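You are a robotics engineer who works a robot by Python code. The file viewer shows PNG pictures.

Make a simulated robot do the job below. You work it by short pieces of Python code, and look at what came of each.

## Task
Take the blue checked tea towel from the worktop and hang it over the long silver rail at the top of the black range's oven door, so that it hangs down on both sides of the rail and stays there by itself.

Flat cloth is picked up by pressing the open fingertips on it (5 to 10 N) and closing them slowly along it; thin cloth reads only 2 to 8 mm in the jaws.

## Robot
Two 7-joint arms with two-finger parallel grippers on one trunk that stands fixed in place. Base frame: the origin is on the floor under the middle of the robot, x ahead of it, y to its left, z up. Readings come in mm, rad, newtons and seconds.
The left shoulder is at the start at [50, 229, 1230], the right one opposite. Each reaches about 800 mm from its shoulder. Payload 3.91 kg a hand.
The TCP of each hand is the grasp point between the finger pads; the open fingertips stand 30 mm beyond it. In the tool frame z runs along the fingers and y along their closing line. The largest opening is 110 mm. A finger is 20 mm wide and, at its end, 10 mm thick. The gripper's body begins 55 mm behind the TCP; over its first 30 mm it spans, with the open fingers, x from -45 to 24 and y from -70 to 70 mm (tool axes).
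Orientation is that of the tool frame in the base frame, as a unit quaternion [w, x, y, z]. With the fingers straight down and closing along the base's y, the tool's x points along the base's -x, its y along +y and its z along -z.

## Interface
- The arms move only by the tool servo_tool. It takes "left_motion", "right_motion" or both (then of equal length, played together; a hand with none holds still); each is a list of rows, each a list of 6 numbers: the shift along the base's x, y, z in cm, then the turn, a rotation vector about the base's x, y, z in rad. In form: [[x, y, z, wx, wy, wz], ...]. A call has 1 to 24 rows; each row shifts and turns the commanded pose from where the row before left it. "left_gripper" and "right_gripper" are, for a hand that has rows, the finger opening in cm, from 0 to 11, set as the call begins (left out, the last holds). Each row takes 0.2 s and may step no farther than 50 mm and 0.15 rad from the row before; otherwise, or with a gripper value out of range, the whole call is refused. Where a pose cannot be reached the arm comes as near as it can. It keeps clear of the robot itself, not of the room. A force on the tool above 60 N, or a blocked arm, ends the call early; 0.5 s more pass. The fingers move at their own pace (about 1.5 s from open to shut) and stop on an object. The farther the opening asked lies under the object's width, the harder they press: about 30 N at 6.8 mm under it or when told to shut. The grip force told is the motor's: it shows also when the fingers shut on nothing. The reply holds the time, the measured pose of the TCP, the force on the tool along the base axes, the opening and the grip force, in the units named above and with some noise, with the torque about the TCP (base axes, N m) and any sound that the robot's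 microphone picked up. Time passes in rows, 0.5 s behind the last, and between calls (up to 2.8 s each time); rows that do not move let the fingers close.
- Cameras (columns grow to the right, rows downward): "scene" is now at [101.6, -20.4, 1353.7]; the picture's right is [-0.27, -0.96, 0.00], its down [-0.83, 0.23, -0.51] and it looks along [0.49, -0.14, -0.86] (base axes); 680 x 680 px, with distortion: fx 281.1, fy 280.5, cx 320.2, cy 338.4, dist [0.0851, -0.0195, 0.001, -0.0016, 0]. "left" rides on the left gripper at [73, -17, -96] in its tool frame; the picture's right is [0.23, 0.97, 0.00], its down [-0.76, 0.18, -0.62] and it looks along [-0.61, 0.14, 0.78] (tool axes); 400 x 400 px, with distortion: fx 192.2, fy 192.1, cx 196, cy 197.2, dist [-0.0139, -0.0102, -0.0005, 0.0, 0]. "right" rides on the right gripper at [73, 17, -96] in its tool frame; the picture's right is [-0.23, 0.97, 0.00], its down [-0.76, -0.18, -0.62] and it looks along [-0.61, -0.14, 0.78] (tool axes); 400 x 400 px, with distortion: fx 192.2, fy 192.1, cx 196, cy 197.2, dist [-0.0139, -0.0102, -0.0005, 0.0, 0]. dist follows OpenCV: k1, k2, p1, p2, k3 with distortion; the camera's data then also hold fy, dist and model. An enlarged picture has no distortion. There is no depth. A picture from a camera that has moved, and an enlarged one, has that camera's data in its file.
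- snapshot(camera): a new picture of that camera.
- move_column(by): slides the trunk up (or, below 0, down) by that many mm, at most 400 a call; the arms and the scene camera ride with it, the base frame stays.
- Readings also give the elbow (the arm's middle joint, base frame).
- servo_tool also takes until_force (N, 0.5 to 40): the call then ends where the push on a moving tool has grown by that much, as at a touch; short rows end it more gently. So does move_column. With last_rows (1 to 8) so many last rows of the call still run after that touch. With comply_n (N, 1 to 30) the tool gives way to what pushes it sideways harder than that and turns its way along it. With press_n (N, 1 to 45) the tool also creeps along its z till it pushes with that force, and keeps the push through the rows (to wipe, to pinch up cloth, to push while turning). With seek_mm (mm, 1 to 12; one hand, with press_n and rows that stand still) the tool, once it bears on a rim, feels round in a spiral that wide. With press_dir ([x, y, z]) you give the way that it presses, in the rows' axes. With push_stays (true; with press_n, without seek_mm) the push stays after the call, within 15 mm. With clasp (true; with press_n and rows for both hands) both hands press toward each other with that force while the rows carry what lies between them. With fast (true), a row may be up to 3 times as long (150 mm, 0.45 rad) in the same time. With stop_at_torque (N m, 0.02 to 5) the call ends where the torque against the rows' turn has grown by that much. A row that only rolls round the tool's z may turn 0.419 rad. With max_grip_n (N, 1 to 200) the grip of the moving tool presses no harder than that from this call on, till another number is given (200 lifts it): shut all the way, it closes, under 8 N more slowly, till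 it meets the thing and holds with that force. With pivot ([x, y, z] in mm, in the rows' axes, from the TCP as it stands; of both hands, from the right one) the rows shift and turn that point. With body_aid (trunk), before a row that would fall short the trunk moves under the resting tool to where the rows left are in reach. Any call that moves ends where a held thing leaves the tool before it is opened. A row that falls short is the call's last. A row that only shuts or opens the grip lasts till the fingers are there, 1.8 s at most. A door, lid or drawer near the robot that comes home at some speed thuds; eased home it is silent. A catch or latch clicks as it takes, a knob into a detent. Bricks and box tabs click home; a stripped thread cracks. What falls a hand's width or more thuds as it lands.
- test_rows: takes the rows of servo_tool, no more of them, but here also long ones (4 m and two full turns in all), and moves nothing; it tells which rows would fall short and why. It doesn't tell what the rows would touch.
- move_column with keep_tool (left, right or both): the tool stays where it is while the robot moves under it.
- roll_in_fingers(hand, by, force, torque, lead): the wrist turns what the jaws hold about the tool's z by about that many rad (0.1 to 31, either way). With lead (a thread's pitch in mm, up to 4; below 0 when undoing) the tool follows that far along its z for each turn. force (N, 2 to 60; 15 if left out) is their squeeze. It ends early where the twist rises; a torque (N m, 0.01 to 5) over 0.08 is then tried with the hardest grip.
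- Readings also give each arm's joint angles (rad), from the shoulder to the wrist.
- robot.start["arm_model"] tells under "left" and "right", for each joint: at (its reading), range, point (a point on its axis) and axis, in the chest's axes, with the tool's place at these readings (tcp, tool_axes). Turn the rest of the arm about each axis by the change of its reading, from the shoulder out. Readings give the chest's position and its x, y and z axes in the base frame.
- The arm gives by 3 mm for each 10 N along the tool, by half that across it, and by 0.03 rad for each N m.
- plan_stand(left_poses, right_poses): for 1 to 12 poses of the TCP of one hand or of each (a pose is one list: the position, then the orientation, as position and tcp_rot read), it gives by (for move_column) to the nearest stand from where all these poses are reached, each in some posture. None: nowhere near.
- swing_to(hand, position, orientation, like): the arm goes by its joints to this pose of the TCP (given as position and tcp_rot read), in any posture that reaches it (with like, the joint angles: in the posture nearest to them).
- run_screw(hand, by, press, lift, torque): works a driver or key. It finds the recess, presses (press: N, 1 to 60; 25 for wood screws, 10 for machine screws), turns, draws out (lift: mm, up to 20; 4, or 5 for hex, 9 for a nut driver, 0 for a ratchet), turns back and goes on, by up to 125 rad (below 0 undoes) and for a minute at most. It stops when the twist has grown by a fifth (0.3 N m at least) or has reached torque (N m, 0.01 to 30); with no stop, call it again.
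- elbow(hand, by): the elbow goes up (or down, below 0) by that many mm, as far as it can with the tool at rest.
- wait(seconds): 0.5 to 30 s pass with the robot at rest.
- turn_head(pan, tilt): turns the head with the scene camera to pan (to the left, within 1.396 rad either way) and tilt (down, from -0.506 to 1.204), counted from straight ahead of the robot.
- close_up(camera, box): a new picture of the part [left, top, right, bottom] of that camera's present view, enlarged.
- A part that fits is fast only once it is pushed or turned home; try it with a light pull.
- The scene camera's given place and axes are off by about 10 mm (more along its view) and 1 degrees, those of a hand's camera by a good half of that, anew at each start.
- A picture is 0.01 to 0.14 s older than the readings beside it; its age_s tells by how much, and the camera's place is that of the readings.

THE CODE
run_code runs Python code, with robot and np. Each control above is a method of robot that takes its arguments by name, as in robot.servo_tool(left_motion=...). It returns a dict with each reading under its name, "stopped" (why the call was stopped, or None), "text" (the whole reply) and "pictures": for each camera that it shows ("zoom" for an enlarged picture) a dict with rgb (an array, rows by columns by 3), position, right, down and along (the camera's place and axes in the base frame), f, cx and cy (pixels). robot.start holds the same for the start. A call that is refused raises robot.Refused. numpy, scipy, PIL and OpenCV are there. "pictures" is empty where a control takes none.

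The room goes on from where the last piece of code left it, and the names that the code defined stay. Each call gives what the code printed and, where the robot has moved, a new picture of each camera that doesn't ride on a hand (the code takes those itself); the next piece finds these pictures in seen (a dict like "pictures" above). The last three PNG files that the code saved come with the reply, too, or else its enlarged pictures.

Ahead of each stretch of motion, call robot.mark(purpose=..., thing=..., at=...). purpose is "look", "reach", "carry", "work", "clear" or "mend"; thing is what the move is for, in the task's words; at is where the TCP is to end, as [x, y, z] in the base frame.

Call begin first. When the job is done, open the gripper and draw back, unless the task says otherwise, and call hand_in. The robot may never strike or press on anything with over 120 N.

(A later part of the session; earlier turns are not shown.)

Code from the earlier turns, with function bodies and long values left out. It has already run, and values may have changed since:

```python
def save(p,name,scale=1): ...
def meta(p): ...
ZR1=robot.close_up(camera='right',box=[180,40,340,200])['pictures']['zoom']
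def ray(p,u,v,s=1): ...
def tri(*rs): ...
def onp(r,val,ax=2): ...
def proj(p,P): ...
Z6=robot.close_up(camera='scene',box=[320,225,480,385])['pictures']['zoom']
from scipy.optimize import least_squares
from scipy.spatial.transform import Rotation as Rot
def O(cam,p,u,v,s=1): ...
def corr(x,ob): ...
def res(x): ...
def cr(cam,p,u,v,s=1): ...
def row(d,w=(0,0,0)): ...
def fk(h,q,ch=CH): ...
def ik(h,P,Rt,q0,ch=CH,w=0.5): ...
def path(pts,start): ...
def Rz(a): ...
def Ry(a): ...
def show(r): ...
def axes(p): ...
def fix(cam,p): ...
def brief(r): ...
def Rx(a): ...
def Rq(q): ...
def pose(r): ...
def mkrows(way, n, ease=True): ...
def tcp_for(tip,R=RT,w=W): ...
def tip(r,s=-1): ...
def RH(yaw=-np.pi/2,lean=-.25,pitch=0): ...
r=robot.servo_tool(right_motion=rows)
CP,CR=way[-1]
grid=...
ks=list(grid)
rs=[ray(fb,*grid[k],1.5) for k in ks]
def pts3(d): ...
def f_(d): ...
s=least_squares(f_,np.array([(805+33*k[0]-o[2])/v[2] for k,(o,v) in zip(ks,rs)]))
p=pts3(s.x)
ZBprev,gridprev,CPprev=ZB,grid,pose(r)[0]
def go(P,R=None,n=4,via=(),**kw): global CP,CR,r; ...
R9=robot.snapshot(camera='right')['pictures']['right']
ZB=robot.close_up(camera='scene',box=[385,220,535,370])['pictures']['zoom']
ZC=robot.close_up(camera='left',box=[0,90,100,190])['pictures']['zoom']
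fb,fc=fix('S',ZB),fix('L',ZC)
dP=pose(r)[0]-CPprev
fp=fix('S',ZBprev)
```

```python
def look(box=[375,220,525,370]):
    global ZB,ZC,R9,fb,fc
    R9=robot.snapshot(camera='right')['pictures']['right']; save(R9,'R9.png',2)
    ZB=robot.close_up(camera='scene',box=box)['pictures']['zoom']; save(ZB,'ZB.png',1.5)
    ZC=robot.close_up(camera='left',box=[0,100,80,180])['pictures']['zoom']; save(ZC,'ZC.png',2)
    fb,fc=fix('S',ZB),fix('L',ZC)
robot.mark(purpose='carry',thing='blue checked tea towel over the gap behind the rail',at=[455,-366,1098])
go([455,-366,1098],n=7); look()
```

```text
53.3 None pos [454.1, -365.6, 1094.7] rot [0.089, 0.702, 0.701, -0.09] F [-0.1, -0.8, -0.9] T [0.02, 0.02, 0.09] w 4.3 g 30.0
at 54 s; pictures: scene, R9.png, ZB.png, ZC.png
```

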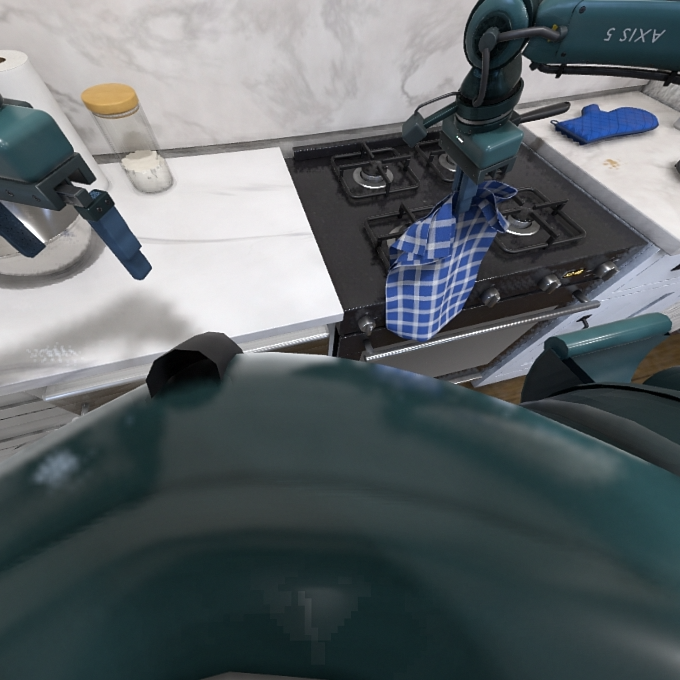

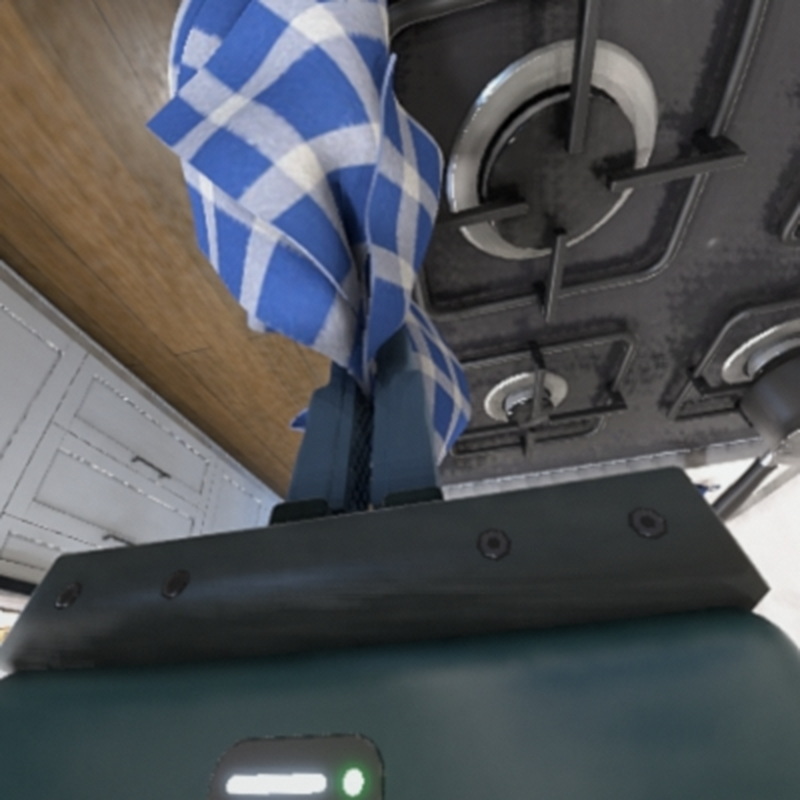

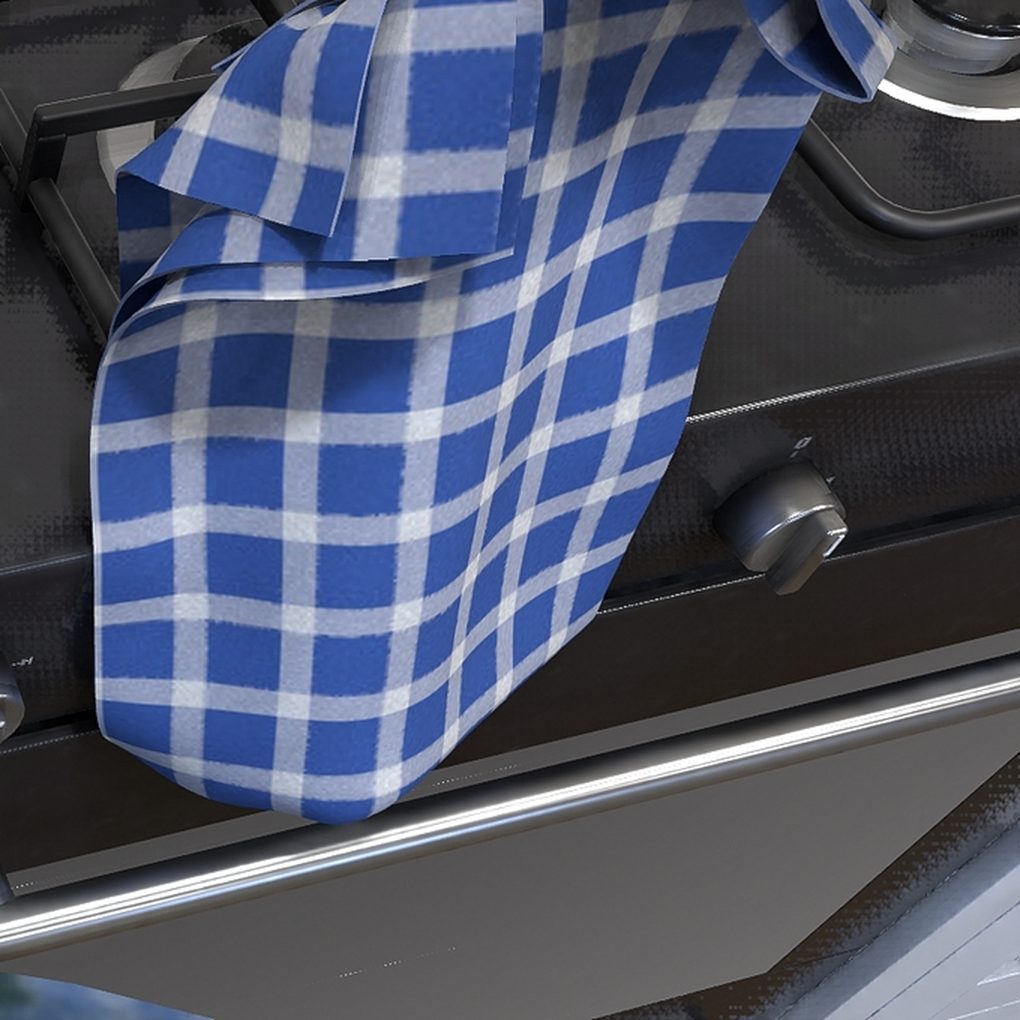

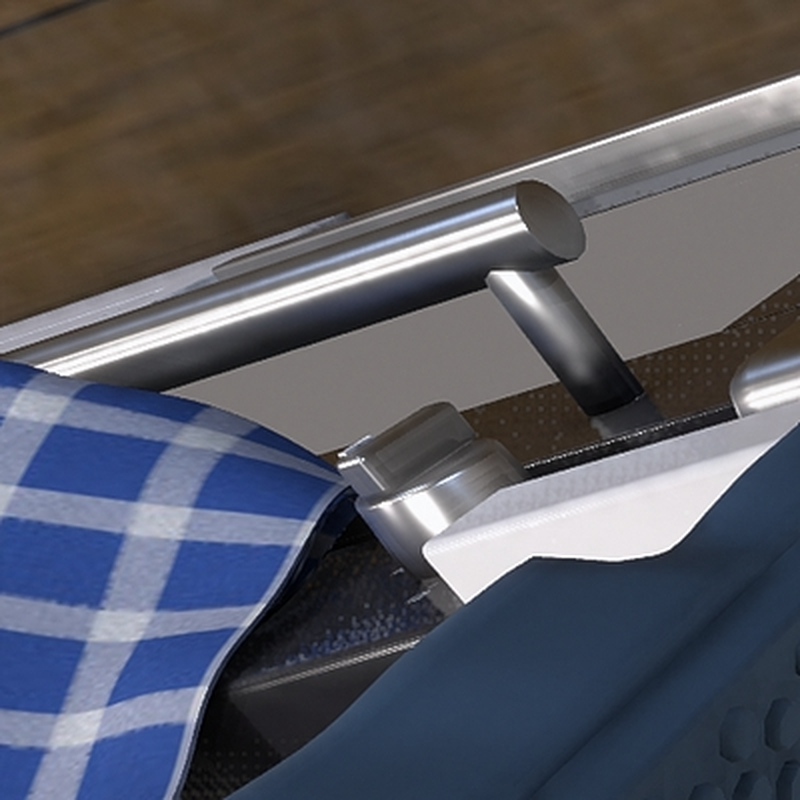

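```python
print('corner',tri(ray(fb,104,735,1.5),ray(fc,350,482,2)))
print('chk00',tri(ray(fb,186,773,1.5),ray(fc,205,436,2)),'chk01',tri(ray(fb,288,785,1.5),ray(fc,36,406,2)))
print('chk10',tri(ray(fb,189,695,1.5),ray(fc,156,520,2)),'chk20',tri(ray(fb,190,607,1.5),ray(fc,118,626,2)))
for z in (770,780,790): print(z,[onp(ray(fb,u,v,1.5),z).tolist() for u,v in [(345,824),(388,778),(450,750),(503,693),(597,618)]])
ZC2=robot.close_up(camera='left',box=[0,120,70,190])['pictures']['zoom']; save(ZC2,'ZC2.png',2)
L9=robot.snapshot(camera='left')['pictures']['left']; save(L9,'L9.png',2)
```

```text
corner (array([ 403.5, -287.5,  796.6]), [0.5, 0.5])
chk00 (array([ 380.1, -307.7,  802.2]), [2.1, 2.1]) chk01 (array([ 361.1, -334.3,  811.6]), [1.3, 1.3])
chk10 (array([ 390.8, -304. ,  835.5]), [1.3, 1.3]) chk20 (array([ 405.5, -302.1,  866.3]), [1.3, 1.3])
770 [[359.1, -369.4, 770.0], [372.8, -393.5, 770.0], [377.9, -421.4, 770.0], [395.8, -453.0, 770.0], [417.9, -505.6, 770.0]]
780 [[354.7, -363.6, 780.0], [368.2, -387.3, 780.0], [373.2, -414.8, 780.0], [390.7, -445.8, 780.0], [412.5, -497.5, 780.0]]
790 [[350.3, -357.8, 790.0], [363.5, -381.1, 790.0], [368.4, -408.1, 790.0], [385.7, -438.6, 790.0], [407.1, -489.5, 790.0]]
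at 54 s; pictures: ZC2.png, L9.png
```

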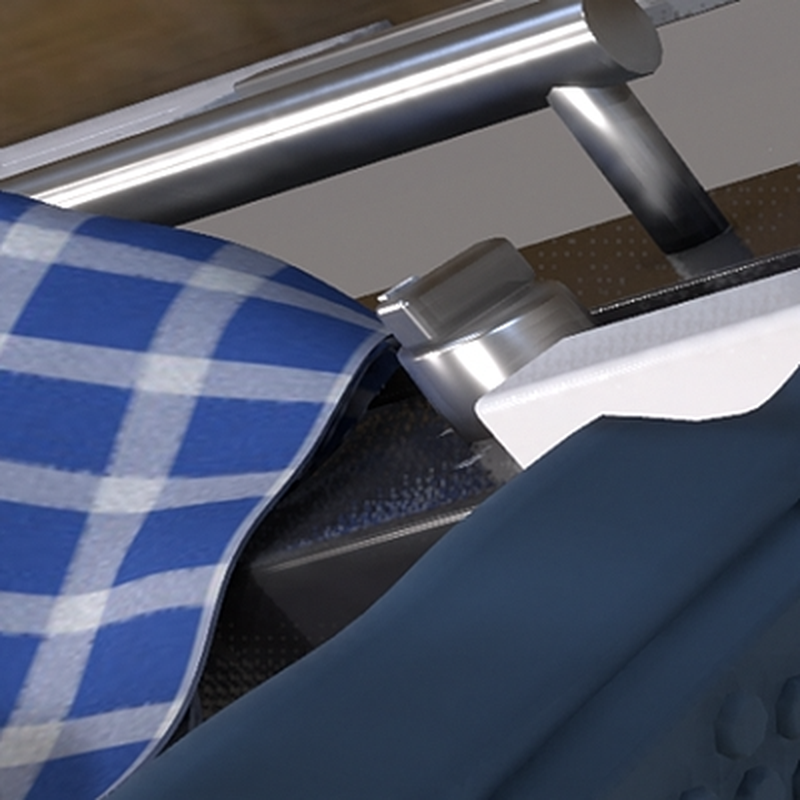

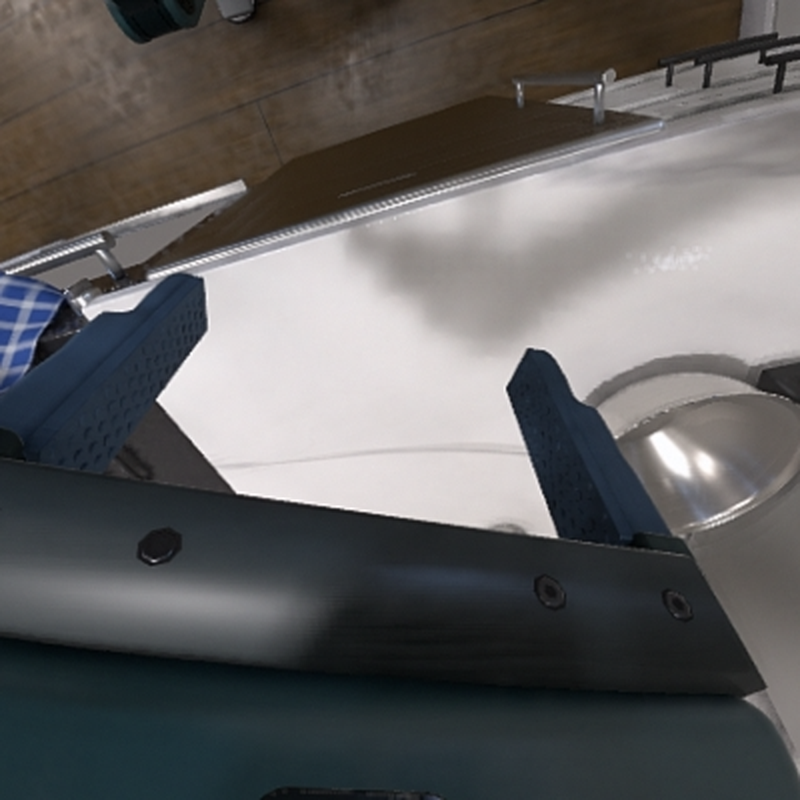

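```python
go([455,-362,1065],n=4); look()
```

```text
55.3 None pos [454.1, -360.1, 1061.4] rot [0.09, 0.702, 0.701, -0.091] F [0.1, -0.6, -0.5] T [0.0, -0.01, 0.06] w 4.3 g 30.1
at 56 s; pictures: scene, R9.png, ZB.png, ZC.png
```

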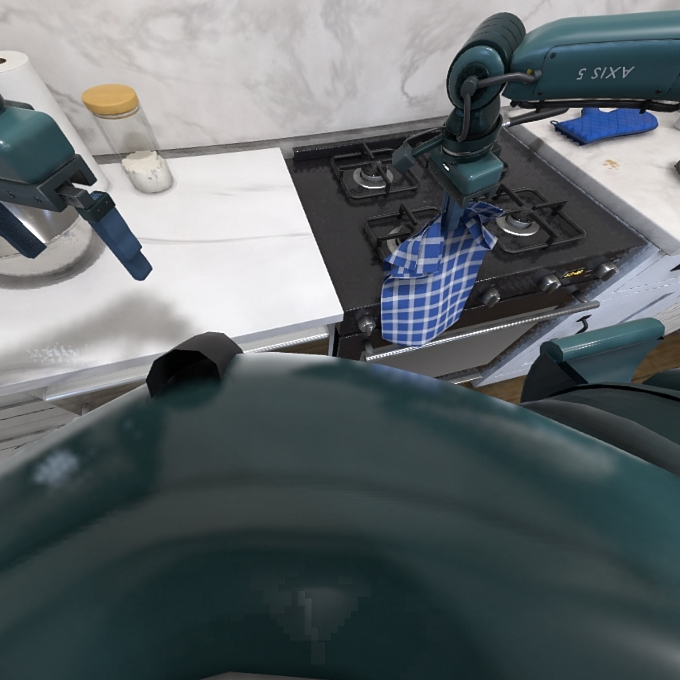

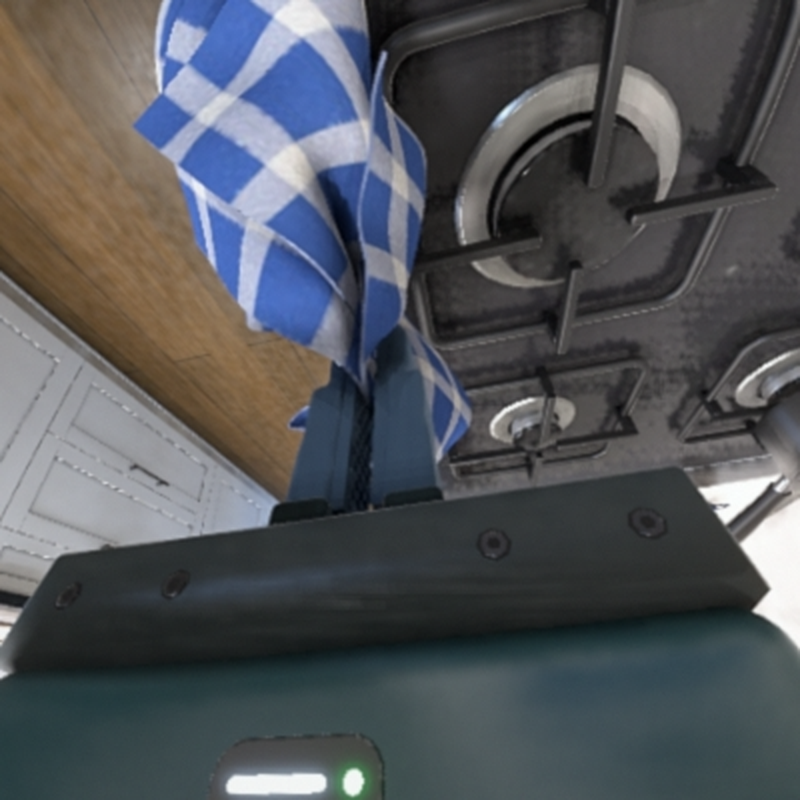

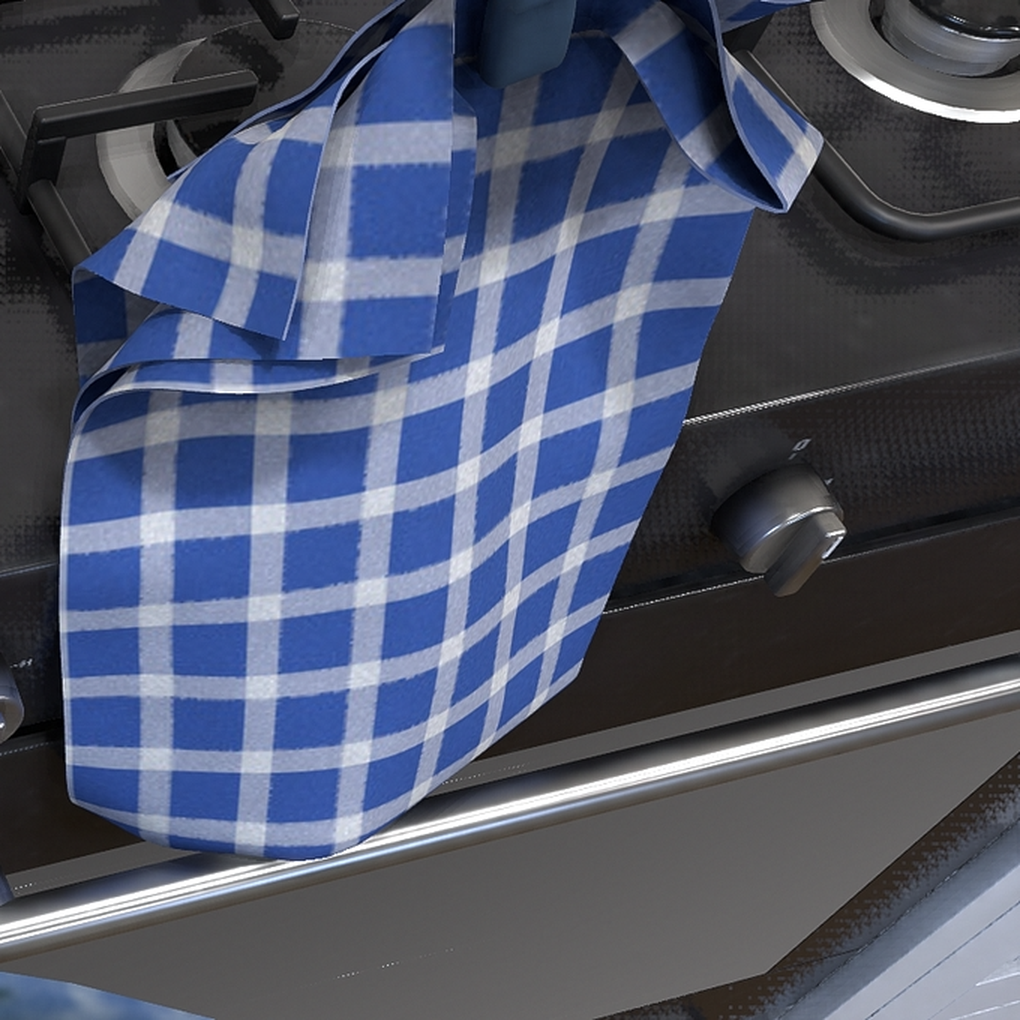

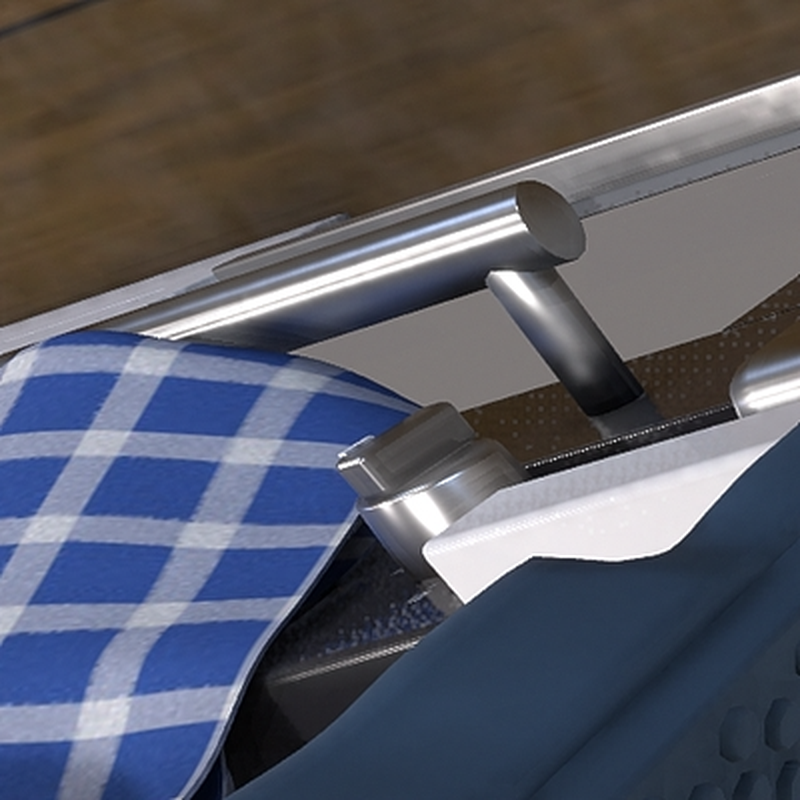

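```python
for n,a,b in [('00',(155,828),(298,378)),('01',(252,835),(150,360)),('02',(345,831),(18,372)),('10',(155,757),(248,452)),('11',(257,761),(98,446)),('20',(155,685),(196,537)),('21',(261,686),(48,530)),('30',(156,611),(143,614))]:
    print(n,tri(ray(fb,*a,1.5),ray(fc,*b,2)))
print('edge',tri(ray(fb,290,859,1.5),ray(fc,85,331,2)))
for z in (760,770,780): print(z,[onp(ray(fb,u,v,1.5),z).tolist() for u,v in [(72,800),(150,843),(290,859),(370,840),(425,790),(490,738),(578,677)]])
```

```text
00 (array([ 378.3, -304.3,  768.6]), [1.7, 1.7])
01 (array([ 362.7, -333.1,  775.9]), [1.2, 1.2])
02 (array([ 354.2, -364. ,  781.4]), [2.5, 2.5])
10 (array([ 387. , -298.3,  805. ]), [1.1, 1.1])
11 (array([ 374. , -329.5,  810.3]), [1.4, 1.4])
20 (array([ 396.2, -293.3,  839.3]), [1.6, 1.6])
21 (array([ 384.6, -325.7,  842. ]), [1.1, 1.1])
30 (array([ 403.9, -288.3,  871. ]), [0.6, 0.6])
edge (array([ 350.9, -342.7,  775.8]), [2.0, 2.0])
760 [[399.8, -282.1, 760.0], [375.3, -302.8, 760.0], [355.8, -349.6, 760.0], [355.4, -381.6, 760.0], [369.6, -411.3, 760.0], [384.1, -446.0, 760.0], [400.5, -492.8, 760.0]]
770 [[394.8, -277.8, 770.0], [370.7, -298.2, 770.0], [351.5, -344.3, 770.0], [351.1, -375.7, 770.0], [365.1, -404.9, 770.0], [379.3, -439.1, 770.0], [395.5, -485.1, 770.0]]
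780 [[389.8, -273.6, 780.0], [366.1, -293.6, 780.0], [347.2, -338.9, 780.0], [346.8, -369.9, 780.0], [360.5, -398.6, 780.0], [374.5, -432.2, 780.0], [390.5, -477.4, 780.0]]
at 56 s; pictures: none, as the robot has not moved
```

```python
go([420,-364,1072],n=4); look()
```

```text
57.0 None pos [420.0, -363.6, 1069.0] rot [0.089, 0.702, 0.701, -0.09] F [-0.2, 0.7, -0.8] T [0.02, -0.04, 0.03] w 4.3 g 30.7
at 59 s; pictures: scene, R9.png, ZB.png, ZC.png
```

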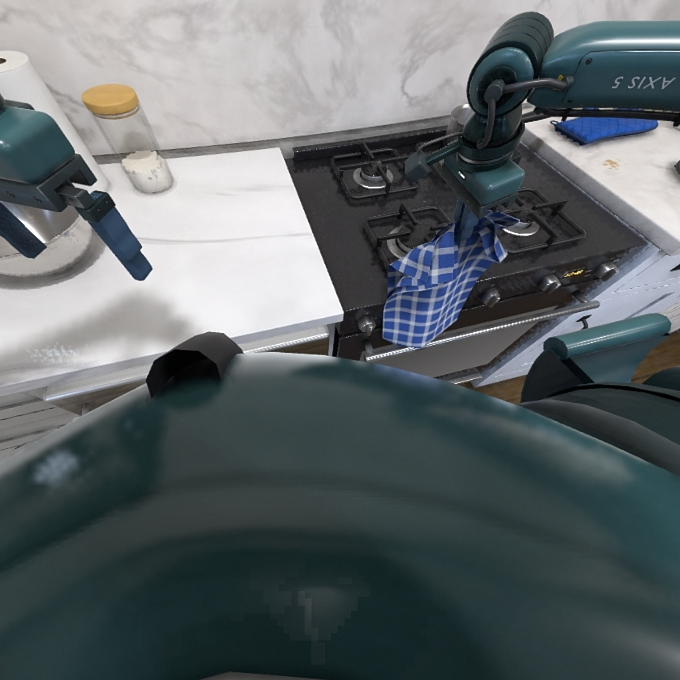

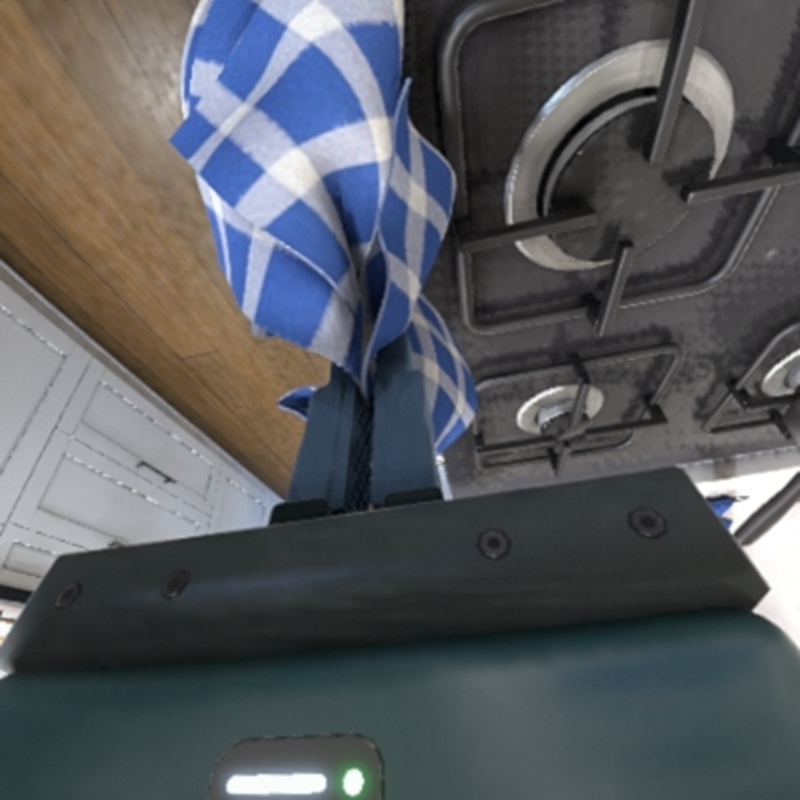

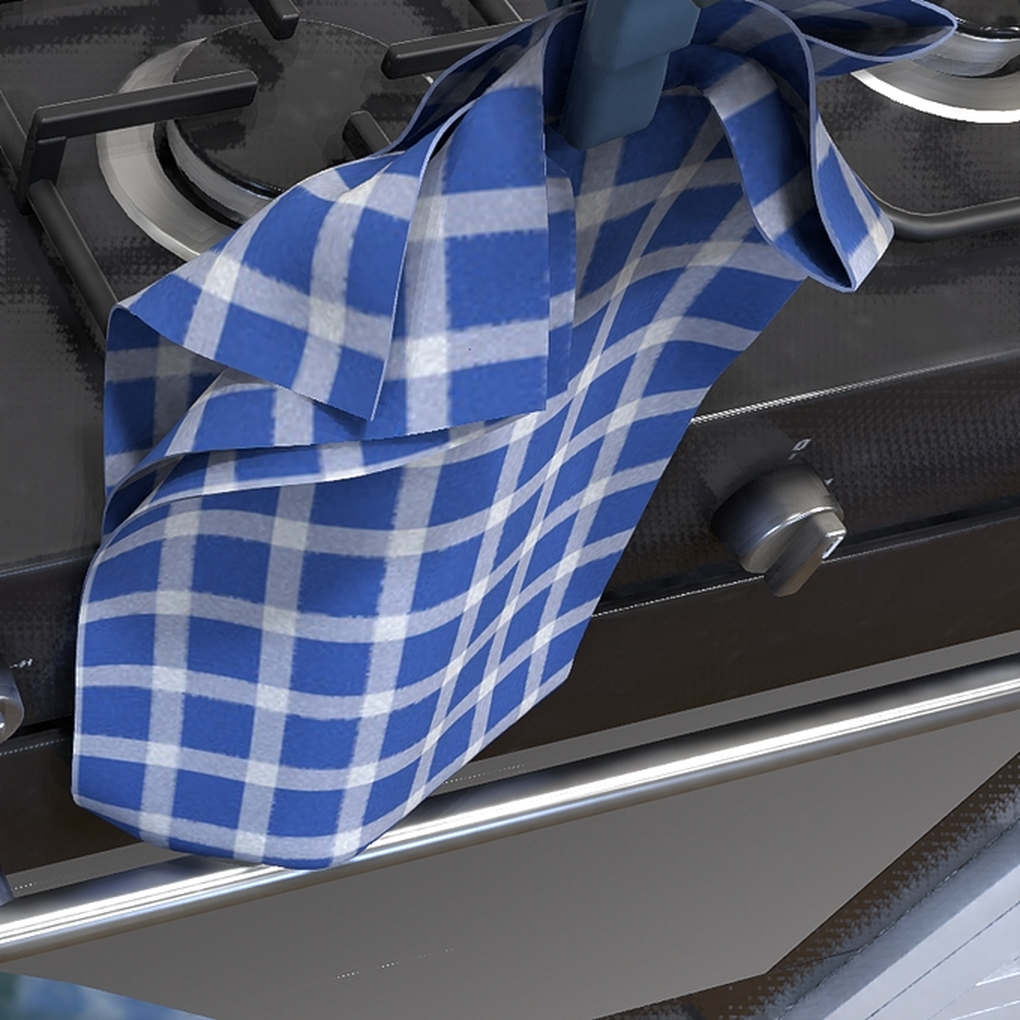

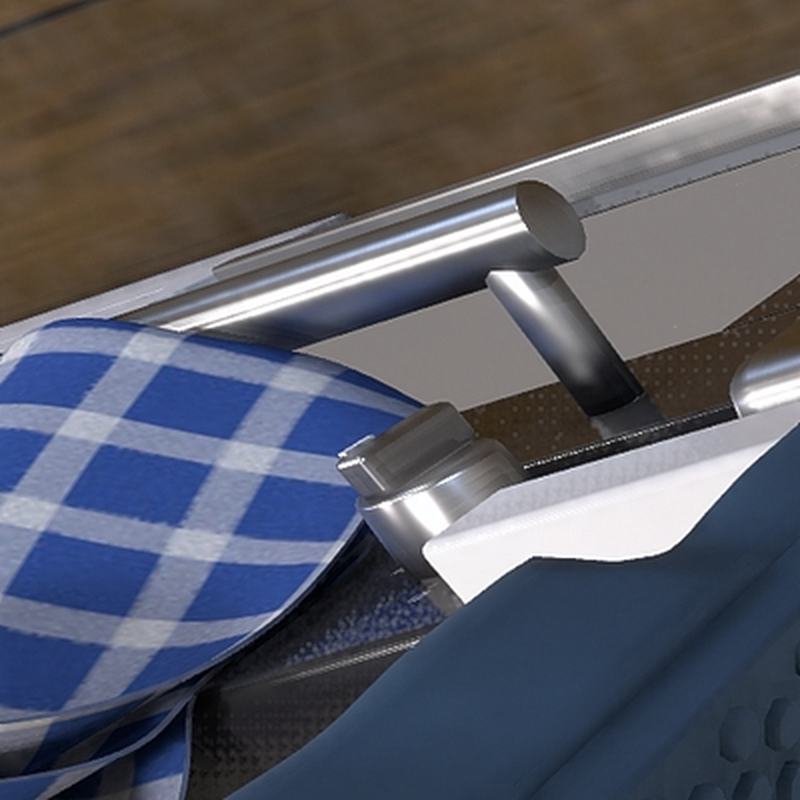

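```python
go([515,-366,1036],n=6); look()
```

```text
60.5 None pos [513.6, -364.9, 1034.2] rot [0.089, 0.702, 0.701, -0.09] F [-0.8, 0.0, -0.8] T [0.04, 0.0, 0.07] w 4.3 g 29.7
at 61 s; pictures: scene, R9.png, ZB.png, ZC.png
```

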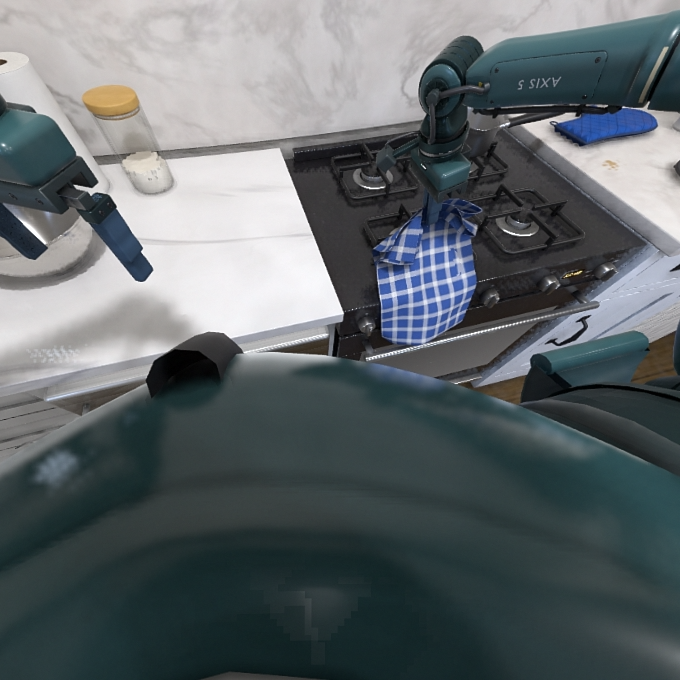

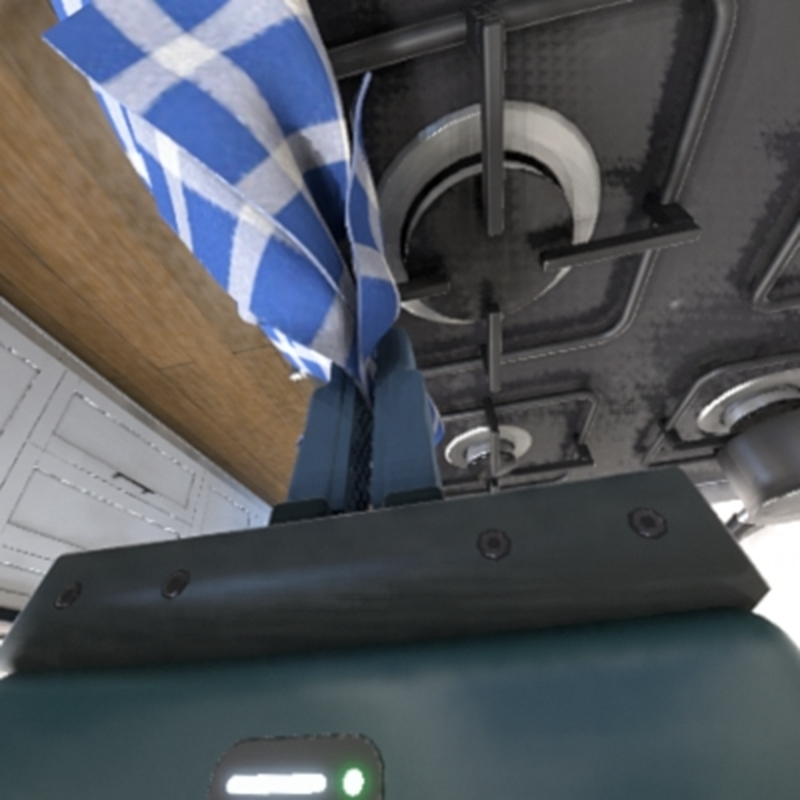

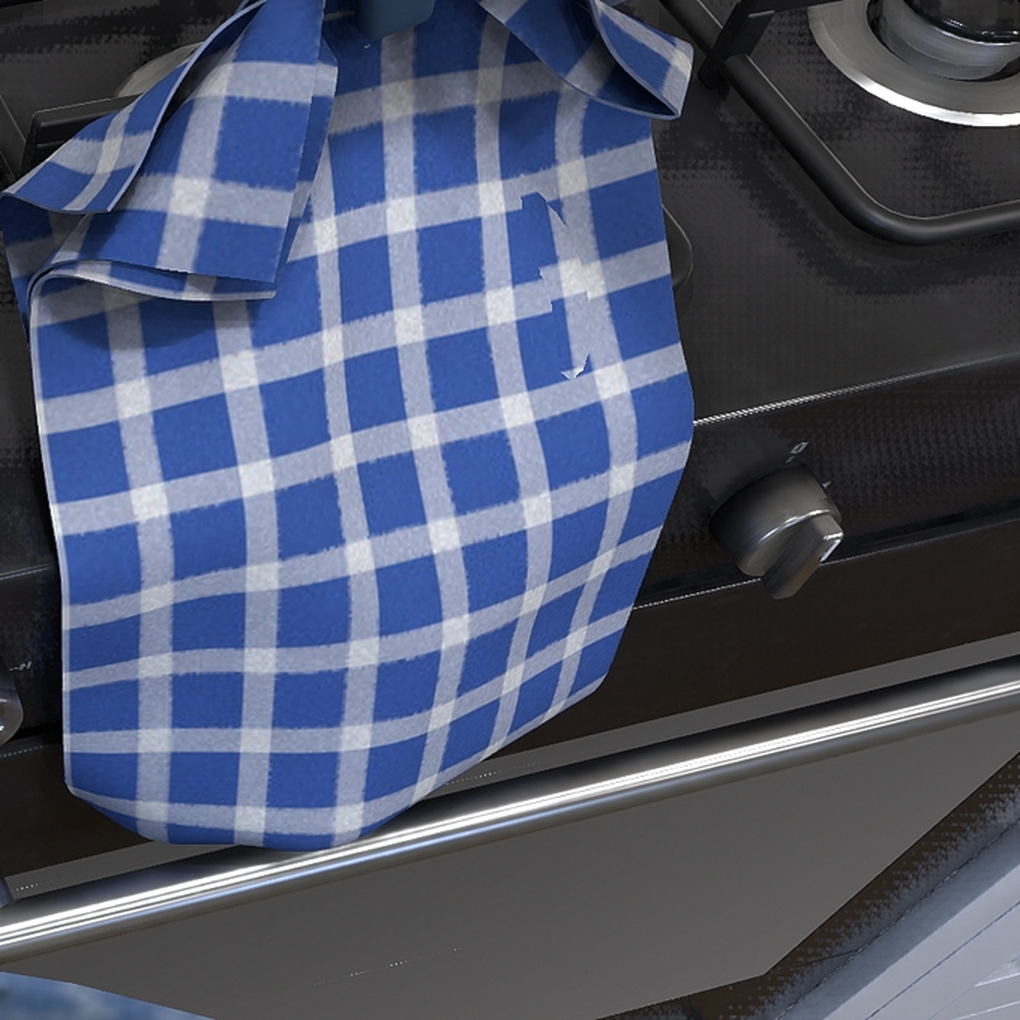

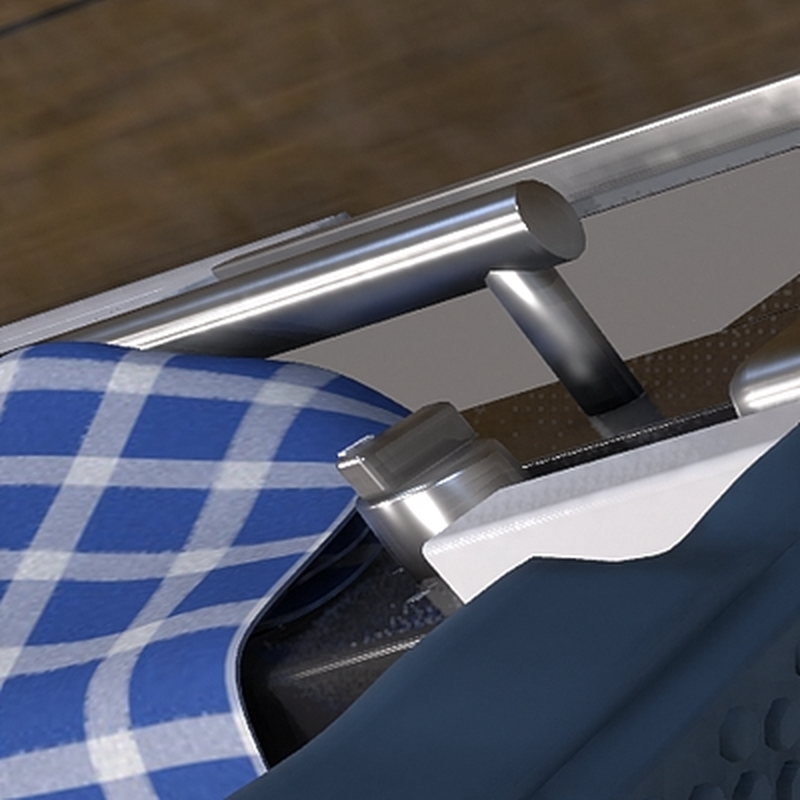

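```python
for n,a,b in [('00',(152,815),(283,393)),('01',(250,820),(128,380)),('02',(346,818),(5,378)),('10',(153,740),(235,475)),('11',(255,741),(83,470)),('20',(153,667),(188,560)),('21',(258,660),(40,564)),('30',(156,597),(135,640))]:
    print(n,tri(ray(fb,*a,1.5),ray(fc,*b,2)))
for z in (770,780,790): print(z,[onp(ray(fb,u,v,1.5),z).tolist() for u,v in [(68,790),(170,842),(290,850),(350,843),(420,800),(495,750),(600,688)]])
```

```text
00 (array([ 379.3, -301.3,  779.1]), [1.8, 1.8])
01 (array([ 364. , -329.7,  788.5]), [1.8, 1.8])
02 (array([ 355.3, -362.6,  788.3]), [1.1, 1.1])
10 (array([ 389.8, -296.7,  814.4]), [1.4, 1.4])
11 (array([ 377.1, -327.4,  820.7]), [1.4, 1.4])
20 (array([ 399.6, -292.5,  846.7]), [1.5, 1.5])
21 (array([ 390. , -324.7,  851.4]), [1.0, 1.0])
30 (array([ 407.3, -289. ,  876.4]), [1.3, 1.3])
770 [[399.8, -278.7, 770.0], [369.8, -306.1, 770.0], [355.5, -346.8, 770.0], [352.4, -369.1, 770.0], [362.3, -402.1, 770.0], [374.7, -439.5, 770.0], [389.4, -491.9, 770.0]]
780 [[394.8, -274.4, 780.0], [365.2, -301.4, 780.0], [351.1, -341.4, 780.0], [348.1, -363.3, 780.0], [357.8, -395.8, 780.0], [370.0, -432.5, 780.0], [384.5, -484.1, 780.0]]
790 [[389.7, -270.2, 790.0], [360.6, -296.7, 790.0], [346.8, -336.0, 790.0], [343.9, -357.6, 790.0], [353.4, -389.5, 790.0], [365.3, -425.6, 790.0], [379.6, -476.3, 790.0]]
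at 61 s; pictures: none, as the robot has not moved
```

```python
def RL(h,p,roll=0):
    d=np.array([np.cos(p)*np.cos(h),np.cos(p)*np.sin(h),-np.sin(p)])
    x=np.array([np.sin(h),-np.cos(h),0]); y=np.cross(d,x)
    return np.array([x,y,d]).T@Rz(roll)
def quat(R): q=Rot.from_matrix(R).as_quat(); return [q[3],*q[:3]]
ql=np.array(r['left_joint angles']); LPn=np.array(r['left_position']); LRn=Rq(r['left_tcp_rot']); CH=np.array(r['chest position']); print(ql,CH,r['trunk travel left (down, up)'])
tipL=np.array([380,-355,775.])
for h in (-40,-50,-60):
  for p in (25,40):
    R=RL(np.radians(h),np.radians(p)); T=tipL-30*R[:,2]; wr=T-190*R[:,2]
    ps=robot.plan_stand(left_poses=[[*T,*quat(R)]])['text']
    out=[]
    for dz in (0,-100,-200):
        q,e=ik('left',T,R,ql,CH+[0,0,dz]); out.append((dz,round(e),np.round(fk('left',q,CH+[0,0,dz])[2][3]).tolist()))
    print(h,p,np.round(wr),ps,out)
```

```text
[ 1.888  0.757 -1.518  2.007 -1.244  1.717 -2.365] [-4.0000e-01 -1.0000e-01  1.2326e+03] [-453.0, 50.0]
-40 25 [ 227. -227.  868.] by: None [(0, 100, [86.0, 100.0, 952.0]), (-100, 85, [311.0, 96.0, 1029.0]), (-200, 51, [322.0, 96.0, 966.0])]
-40 40 [ 251. -247.  916.] by: None [(0, 73, [268.0, 96.0, 1057.0]), (-100, 46, [287.0, 95.0, 983.0]), (-200, 38, [295.0, 95.0, 897.0])]
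-50 25 [ 252. -202.  868.] by: -300.0 [(0, 64, [120.0, 99.0, 960.0]), (-100, 67, [304.0, 96.0, 1015.0]), (-200, 31, [323.0, 96.0, 967.0])]
-50 40 [ 272. -226.  916.] by: None [(0, 50, [256.0, 95.0, 1042.0]), (-100, 24, [278.0, 95.0, 970.0]), (-200, 19, [297.0, 95.0, 902.0])]
-60 25 [ 280. -182.  868.] by: -300.0 [(0, 30, [158.0, 97.0, 973.0]), (-100, 32, [157.0, 98.0, 872.0]), (-200, 18, [324.0, 96.0, 975.0])]
-60 40 [ 296. -209.  916.] by: -300.0 [(0, 28, [234.0, 95.0, 1021.0]), (-100, 6, [260.0, 95.0, 947.0]), (-200, 3, [303.0, 95.0, 913.0])]
at 61 s; pictures: scene
```

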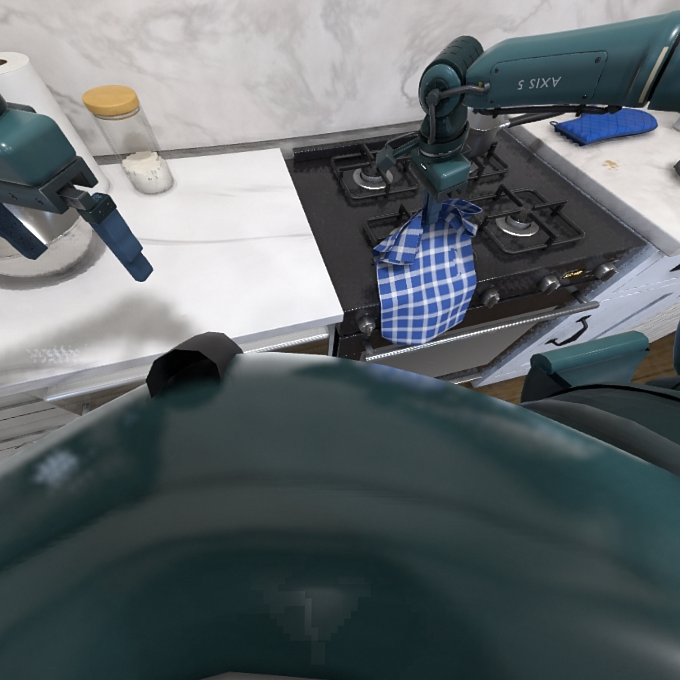

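```python
robot.mark(purpose='mend',thing='lay the tea towel flat against the rail between two knobs',at=[470,-452,1005])
go([470,-452,1005],n=22,via=[([430,-370,1085],CR),([335,-395,1096],CR),([312,-440,1060],CR),([335,-452,1028],CR),([400,-452,1020],CR)])
look([385,225,535,375])
```

```text
65.9 None pos [469.5, -449.5, 1001.7] rot [0.089, 0.702, 0.701, -0.09] F [-0.5, 0.5, -0.2] T [-0.01, -0.01, 0.04] w 4.3 g 30.6
at 66 s; pictures: scene, R9.png, ZB.png, ZC.png
```

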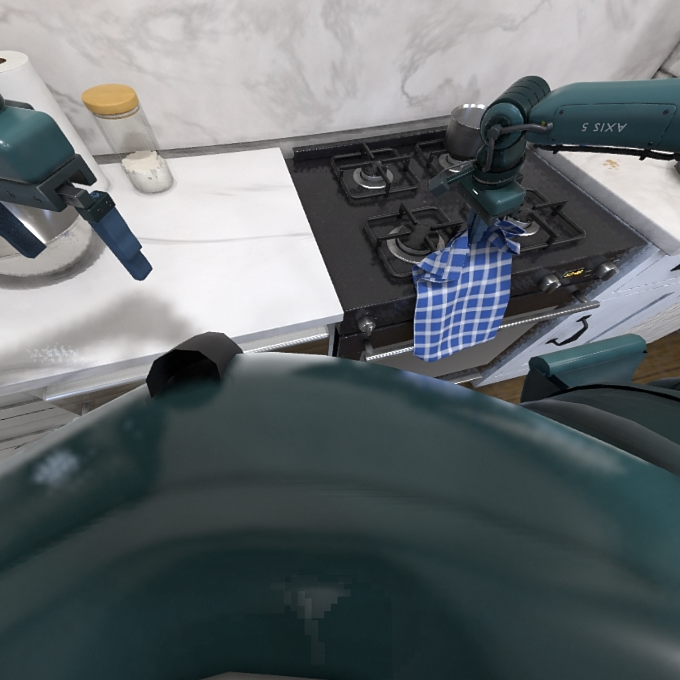

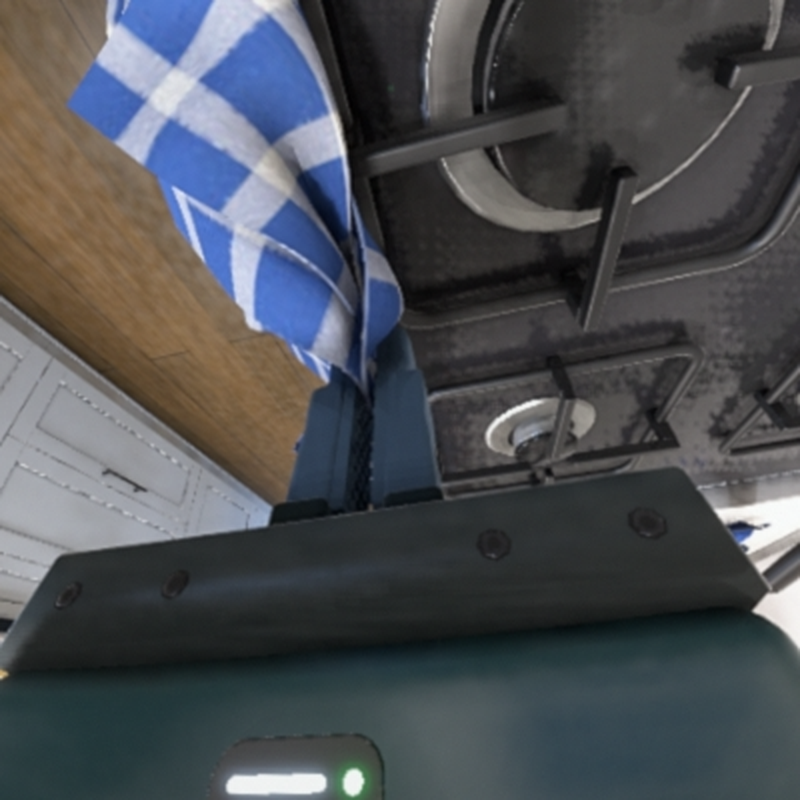

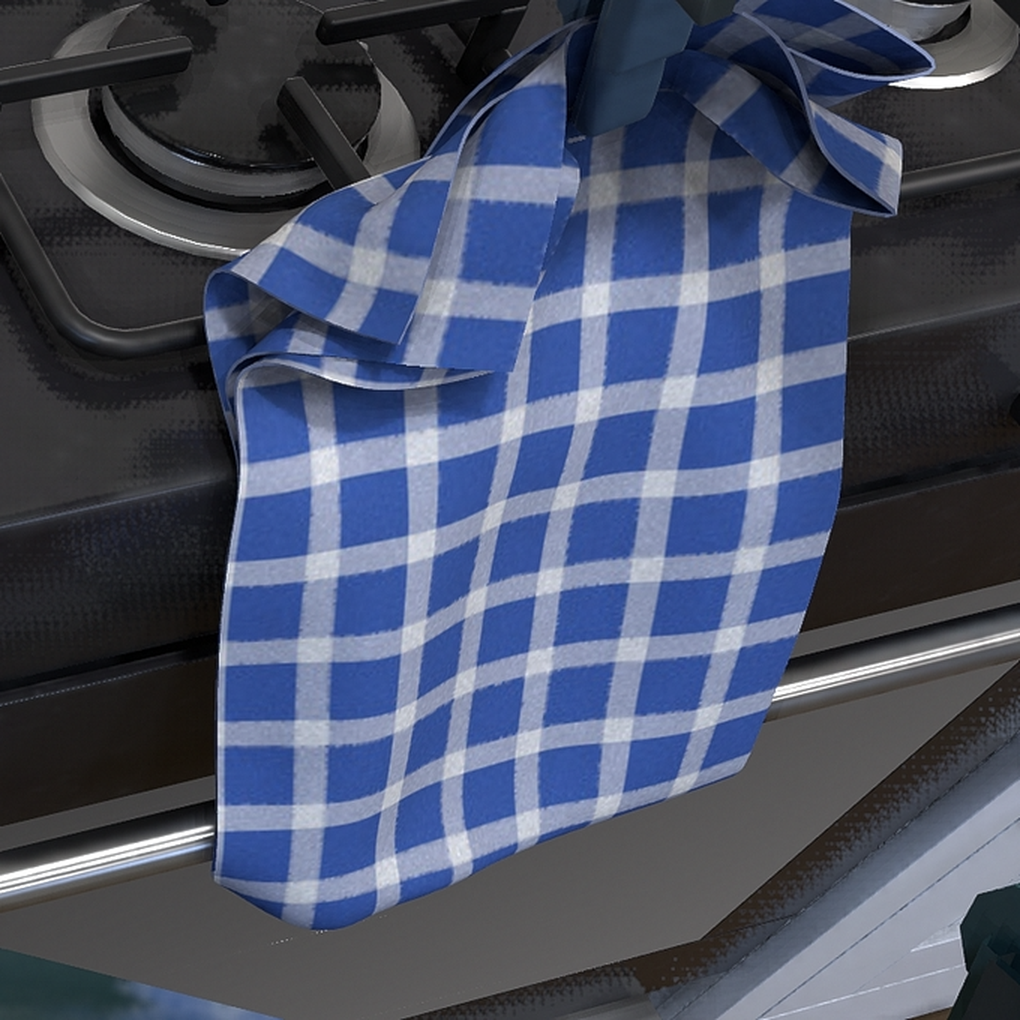

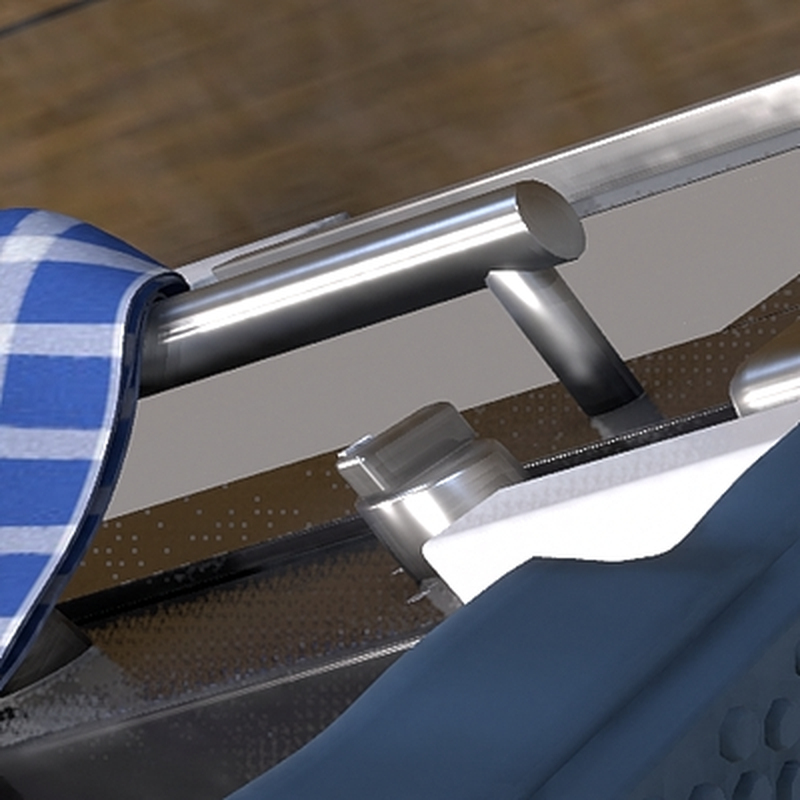

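```python
print('corner',tri(ray(fb,216,880,1.5),ray(fc,160,277,2)),'chk00',tri(ray(fb,303,891,1.5),ray(fc,30,235,2)))
robot.mark(purpose='carry',thing='lower edge of the tea towel over the rail into the gap',at=[470,-452,1060])
go([470,-452,1060],n=6); look([385,225,535,375])
```

```text
corner (array([ 347.2, -350.5,  736.3]), [2.2, 2.2]) chk00 (array([ 330. , -375.1,  740.7]), [1.0, 1.0])
68.0 None pos [469.8, -450.0, 1058.0] rot [0.089, 0.702, 0.701, -0.09] F [0.1, -0.5, -1.4] T [0.0, 0.03, 0.05] w 4.3 g 30.3
at 69 s; pictures: scene, R9.png, ZB.png, ZC.png
```

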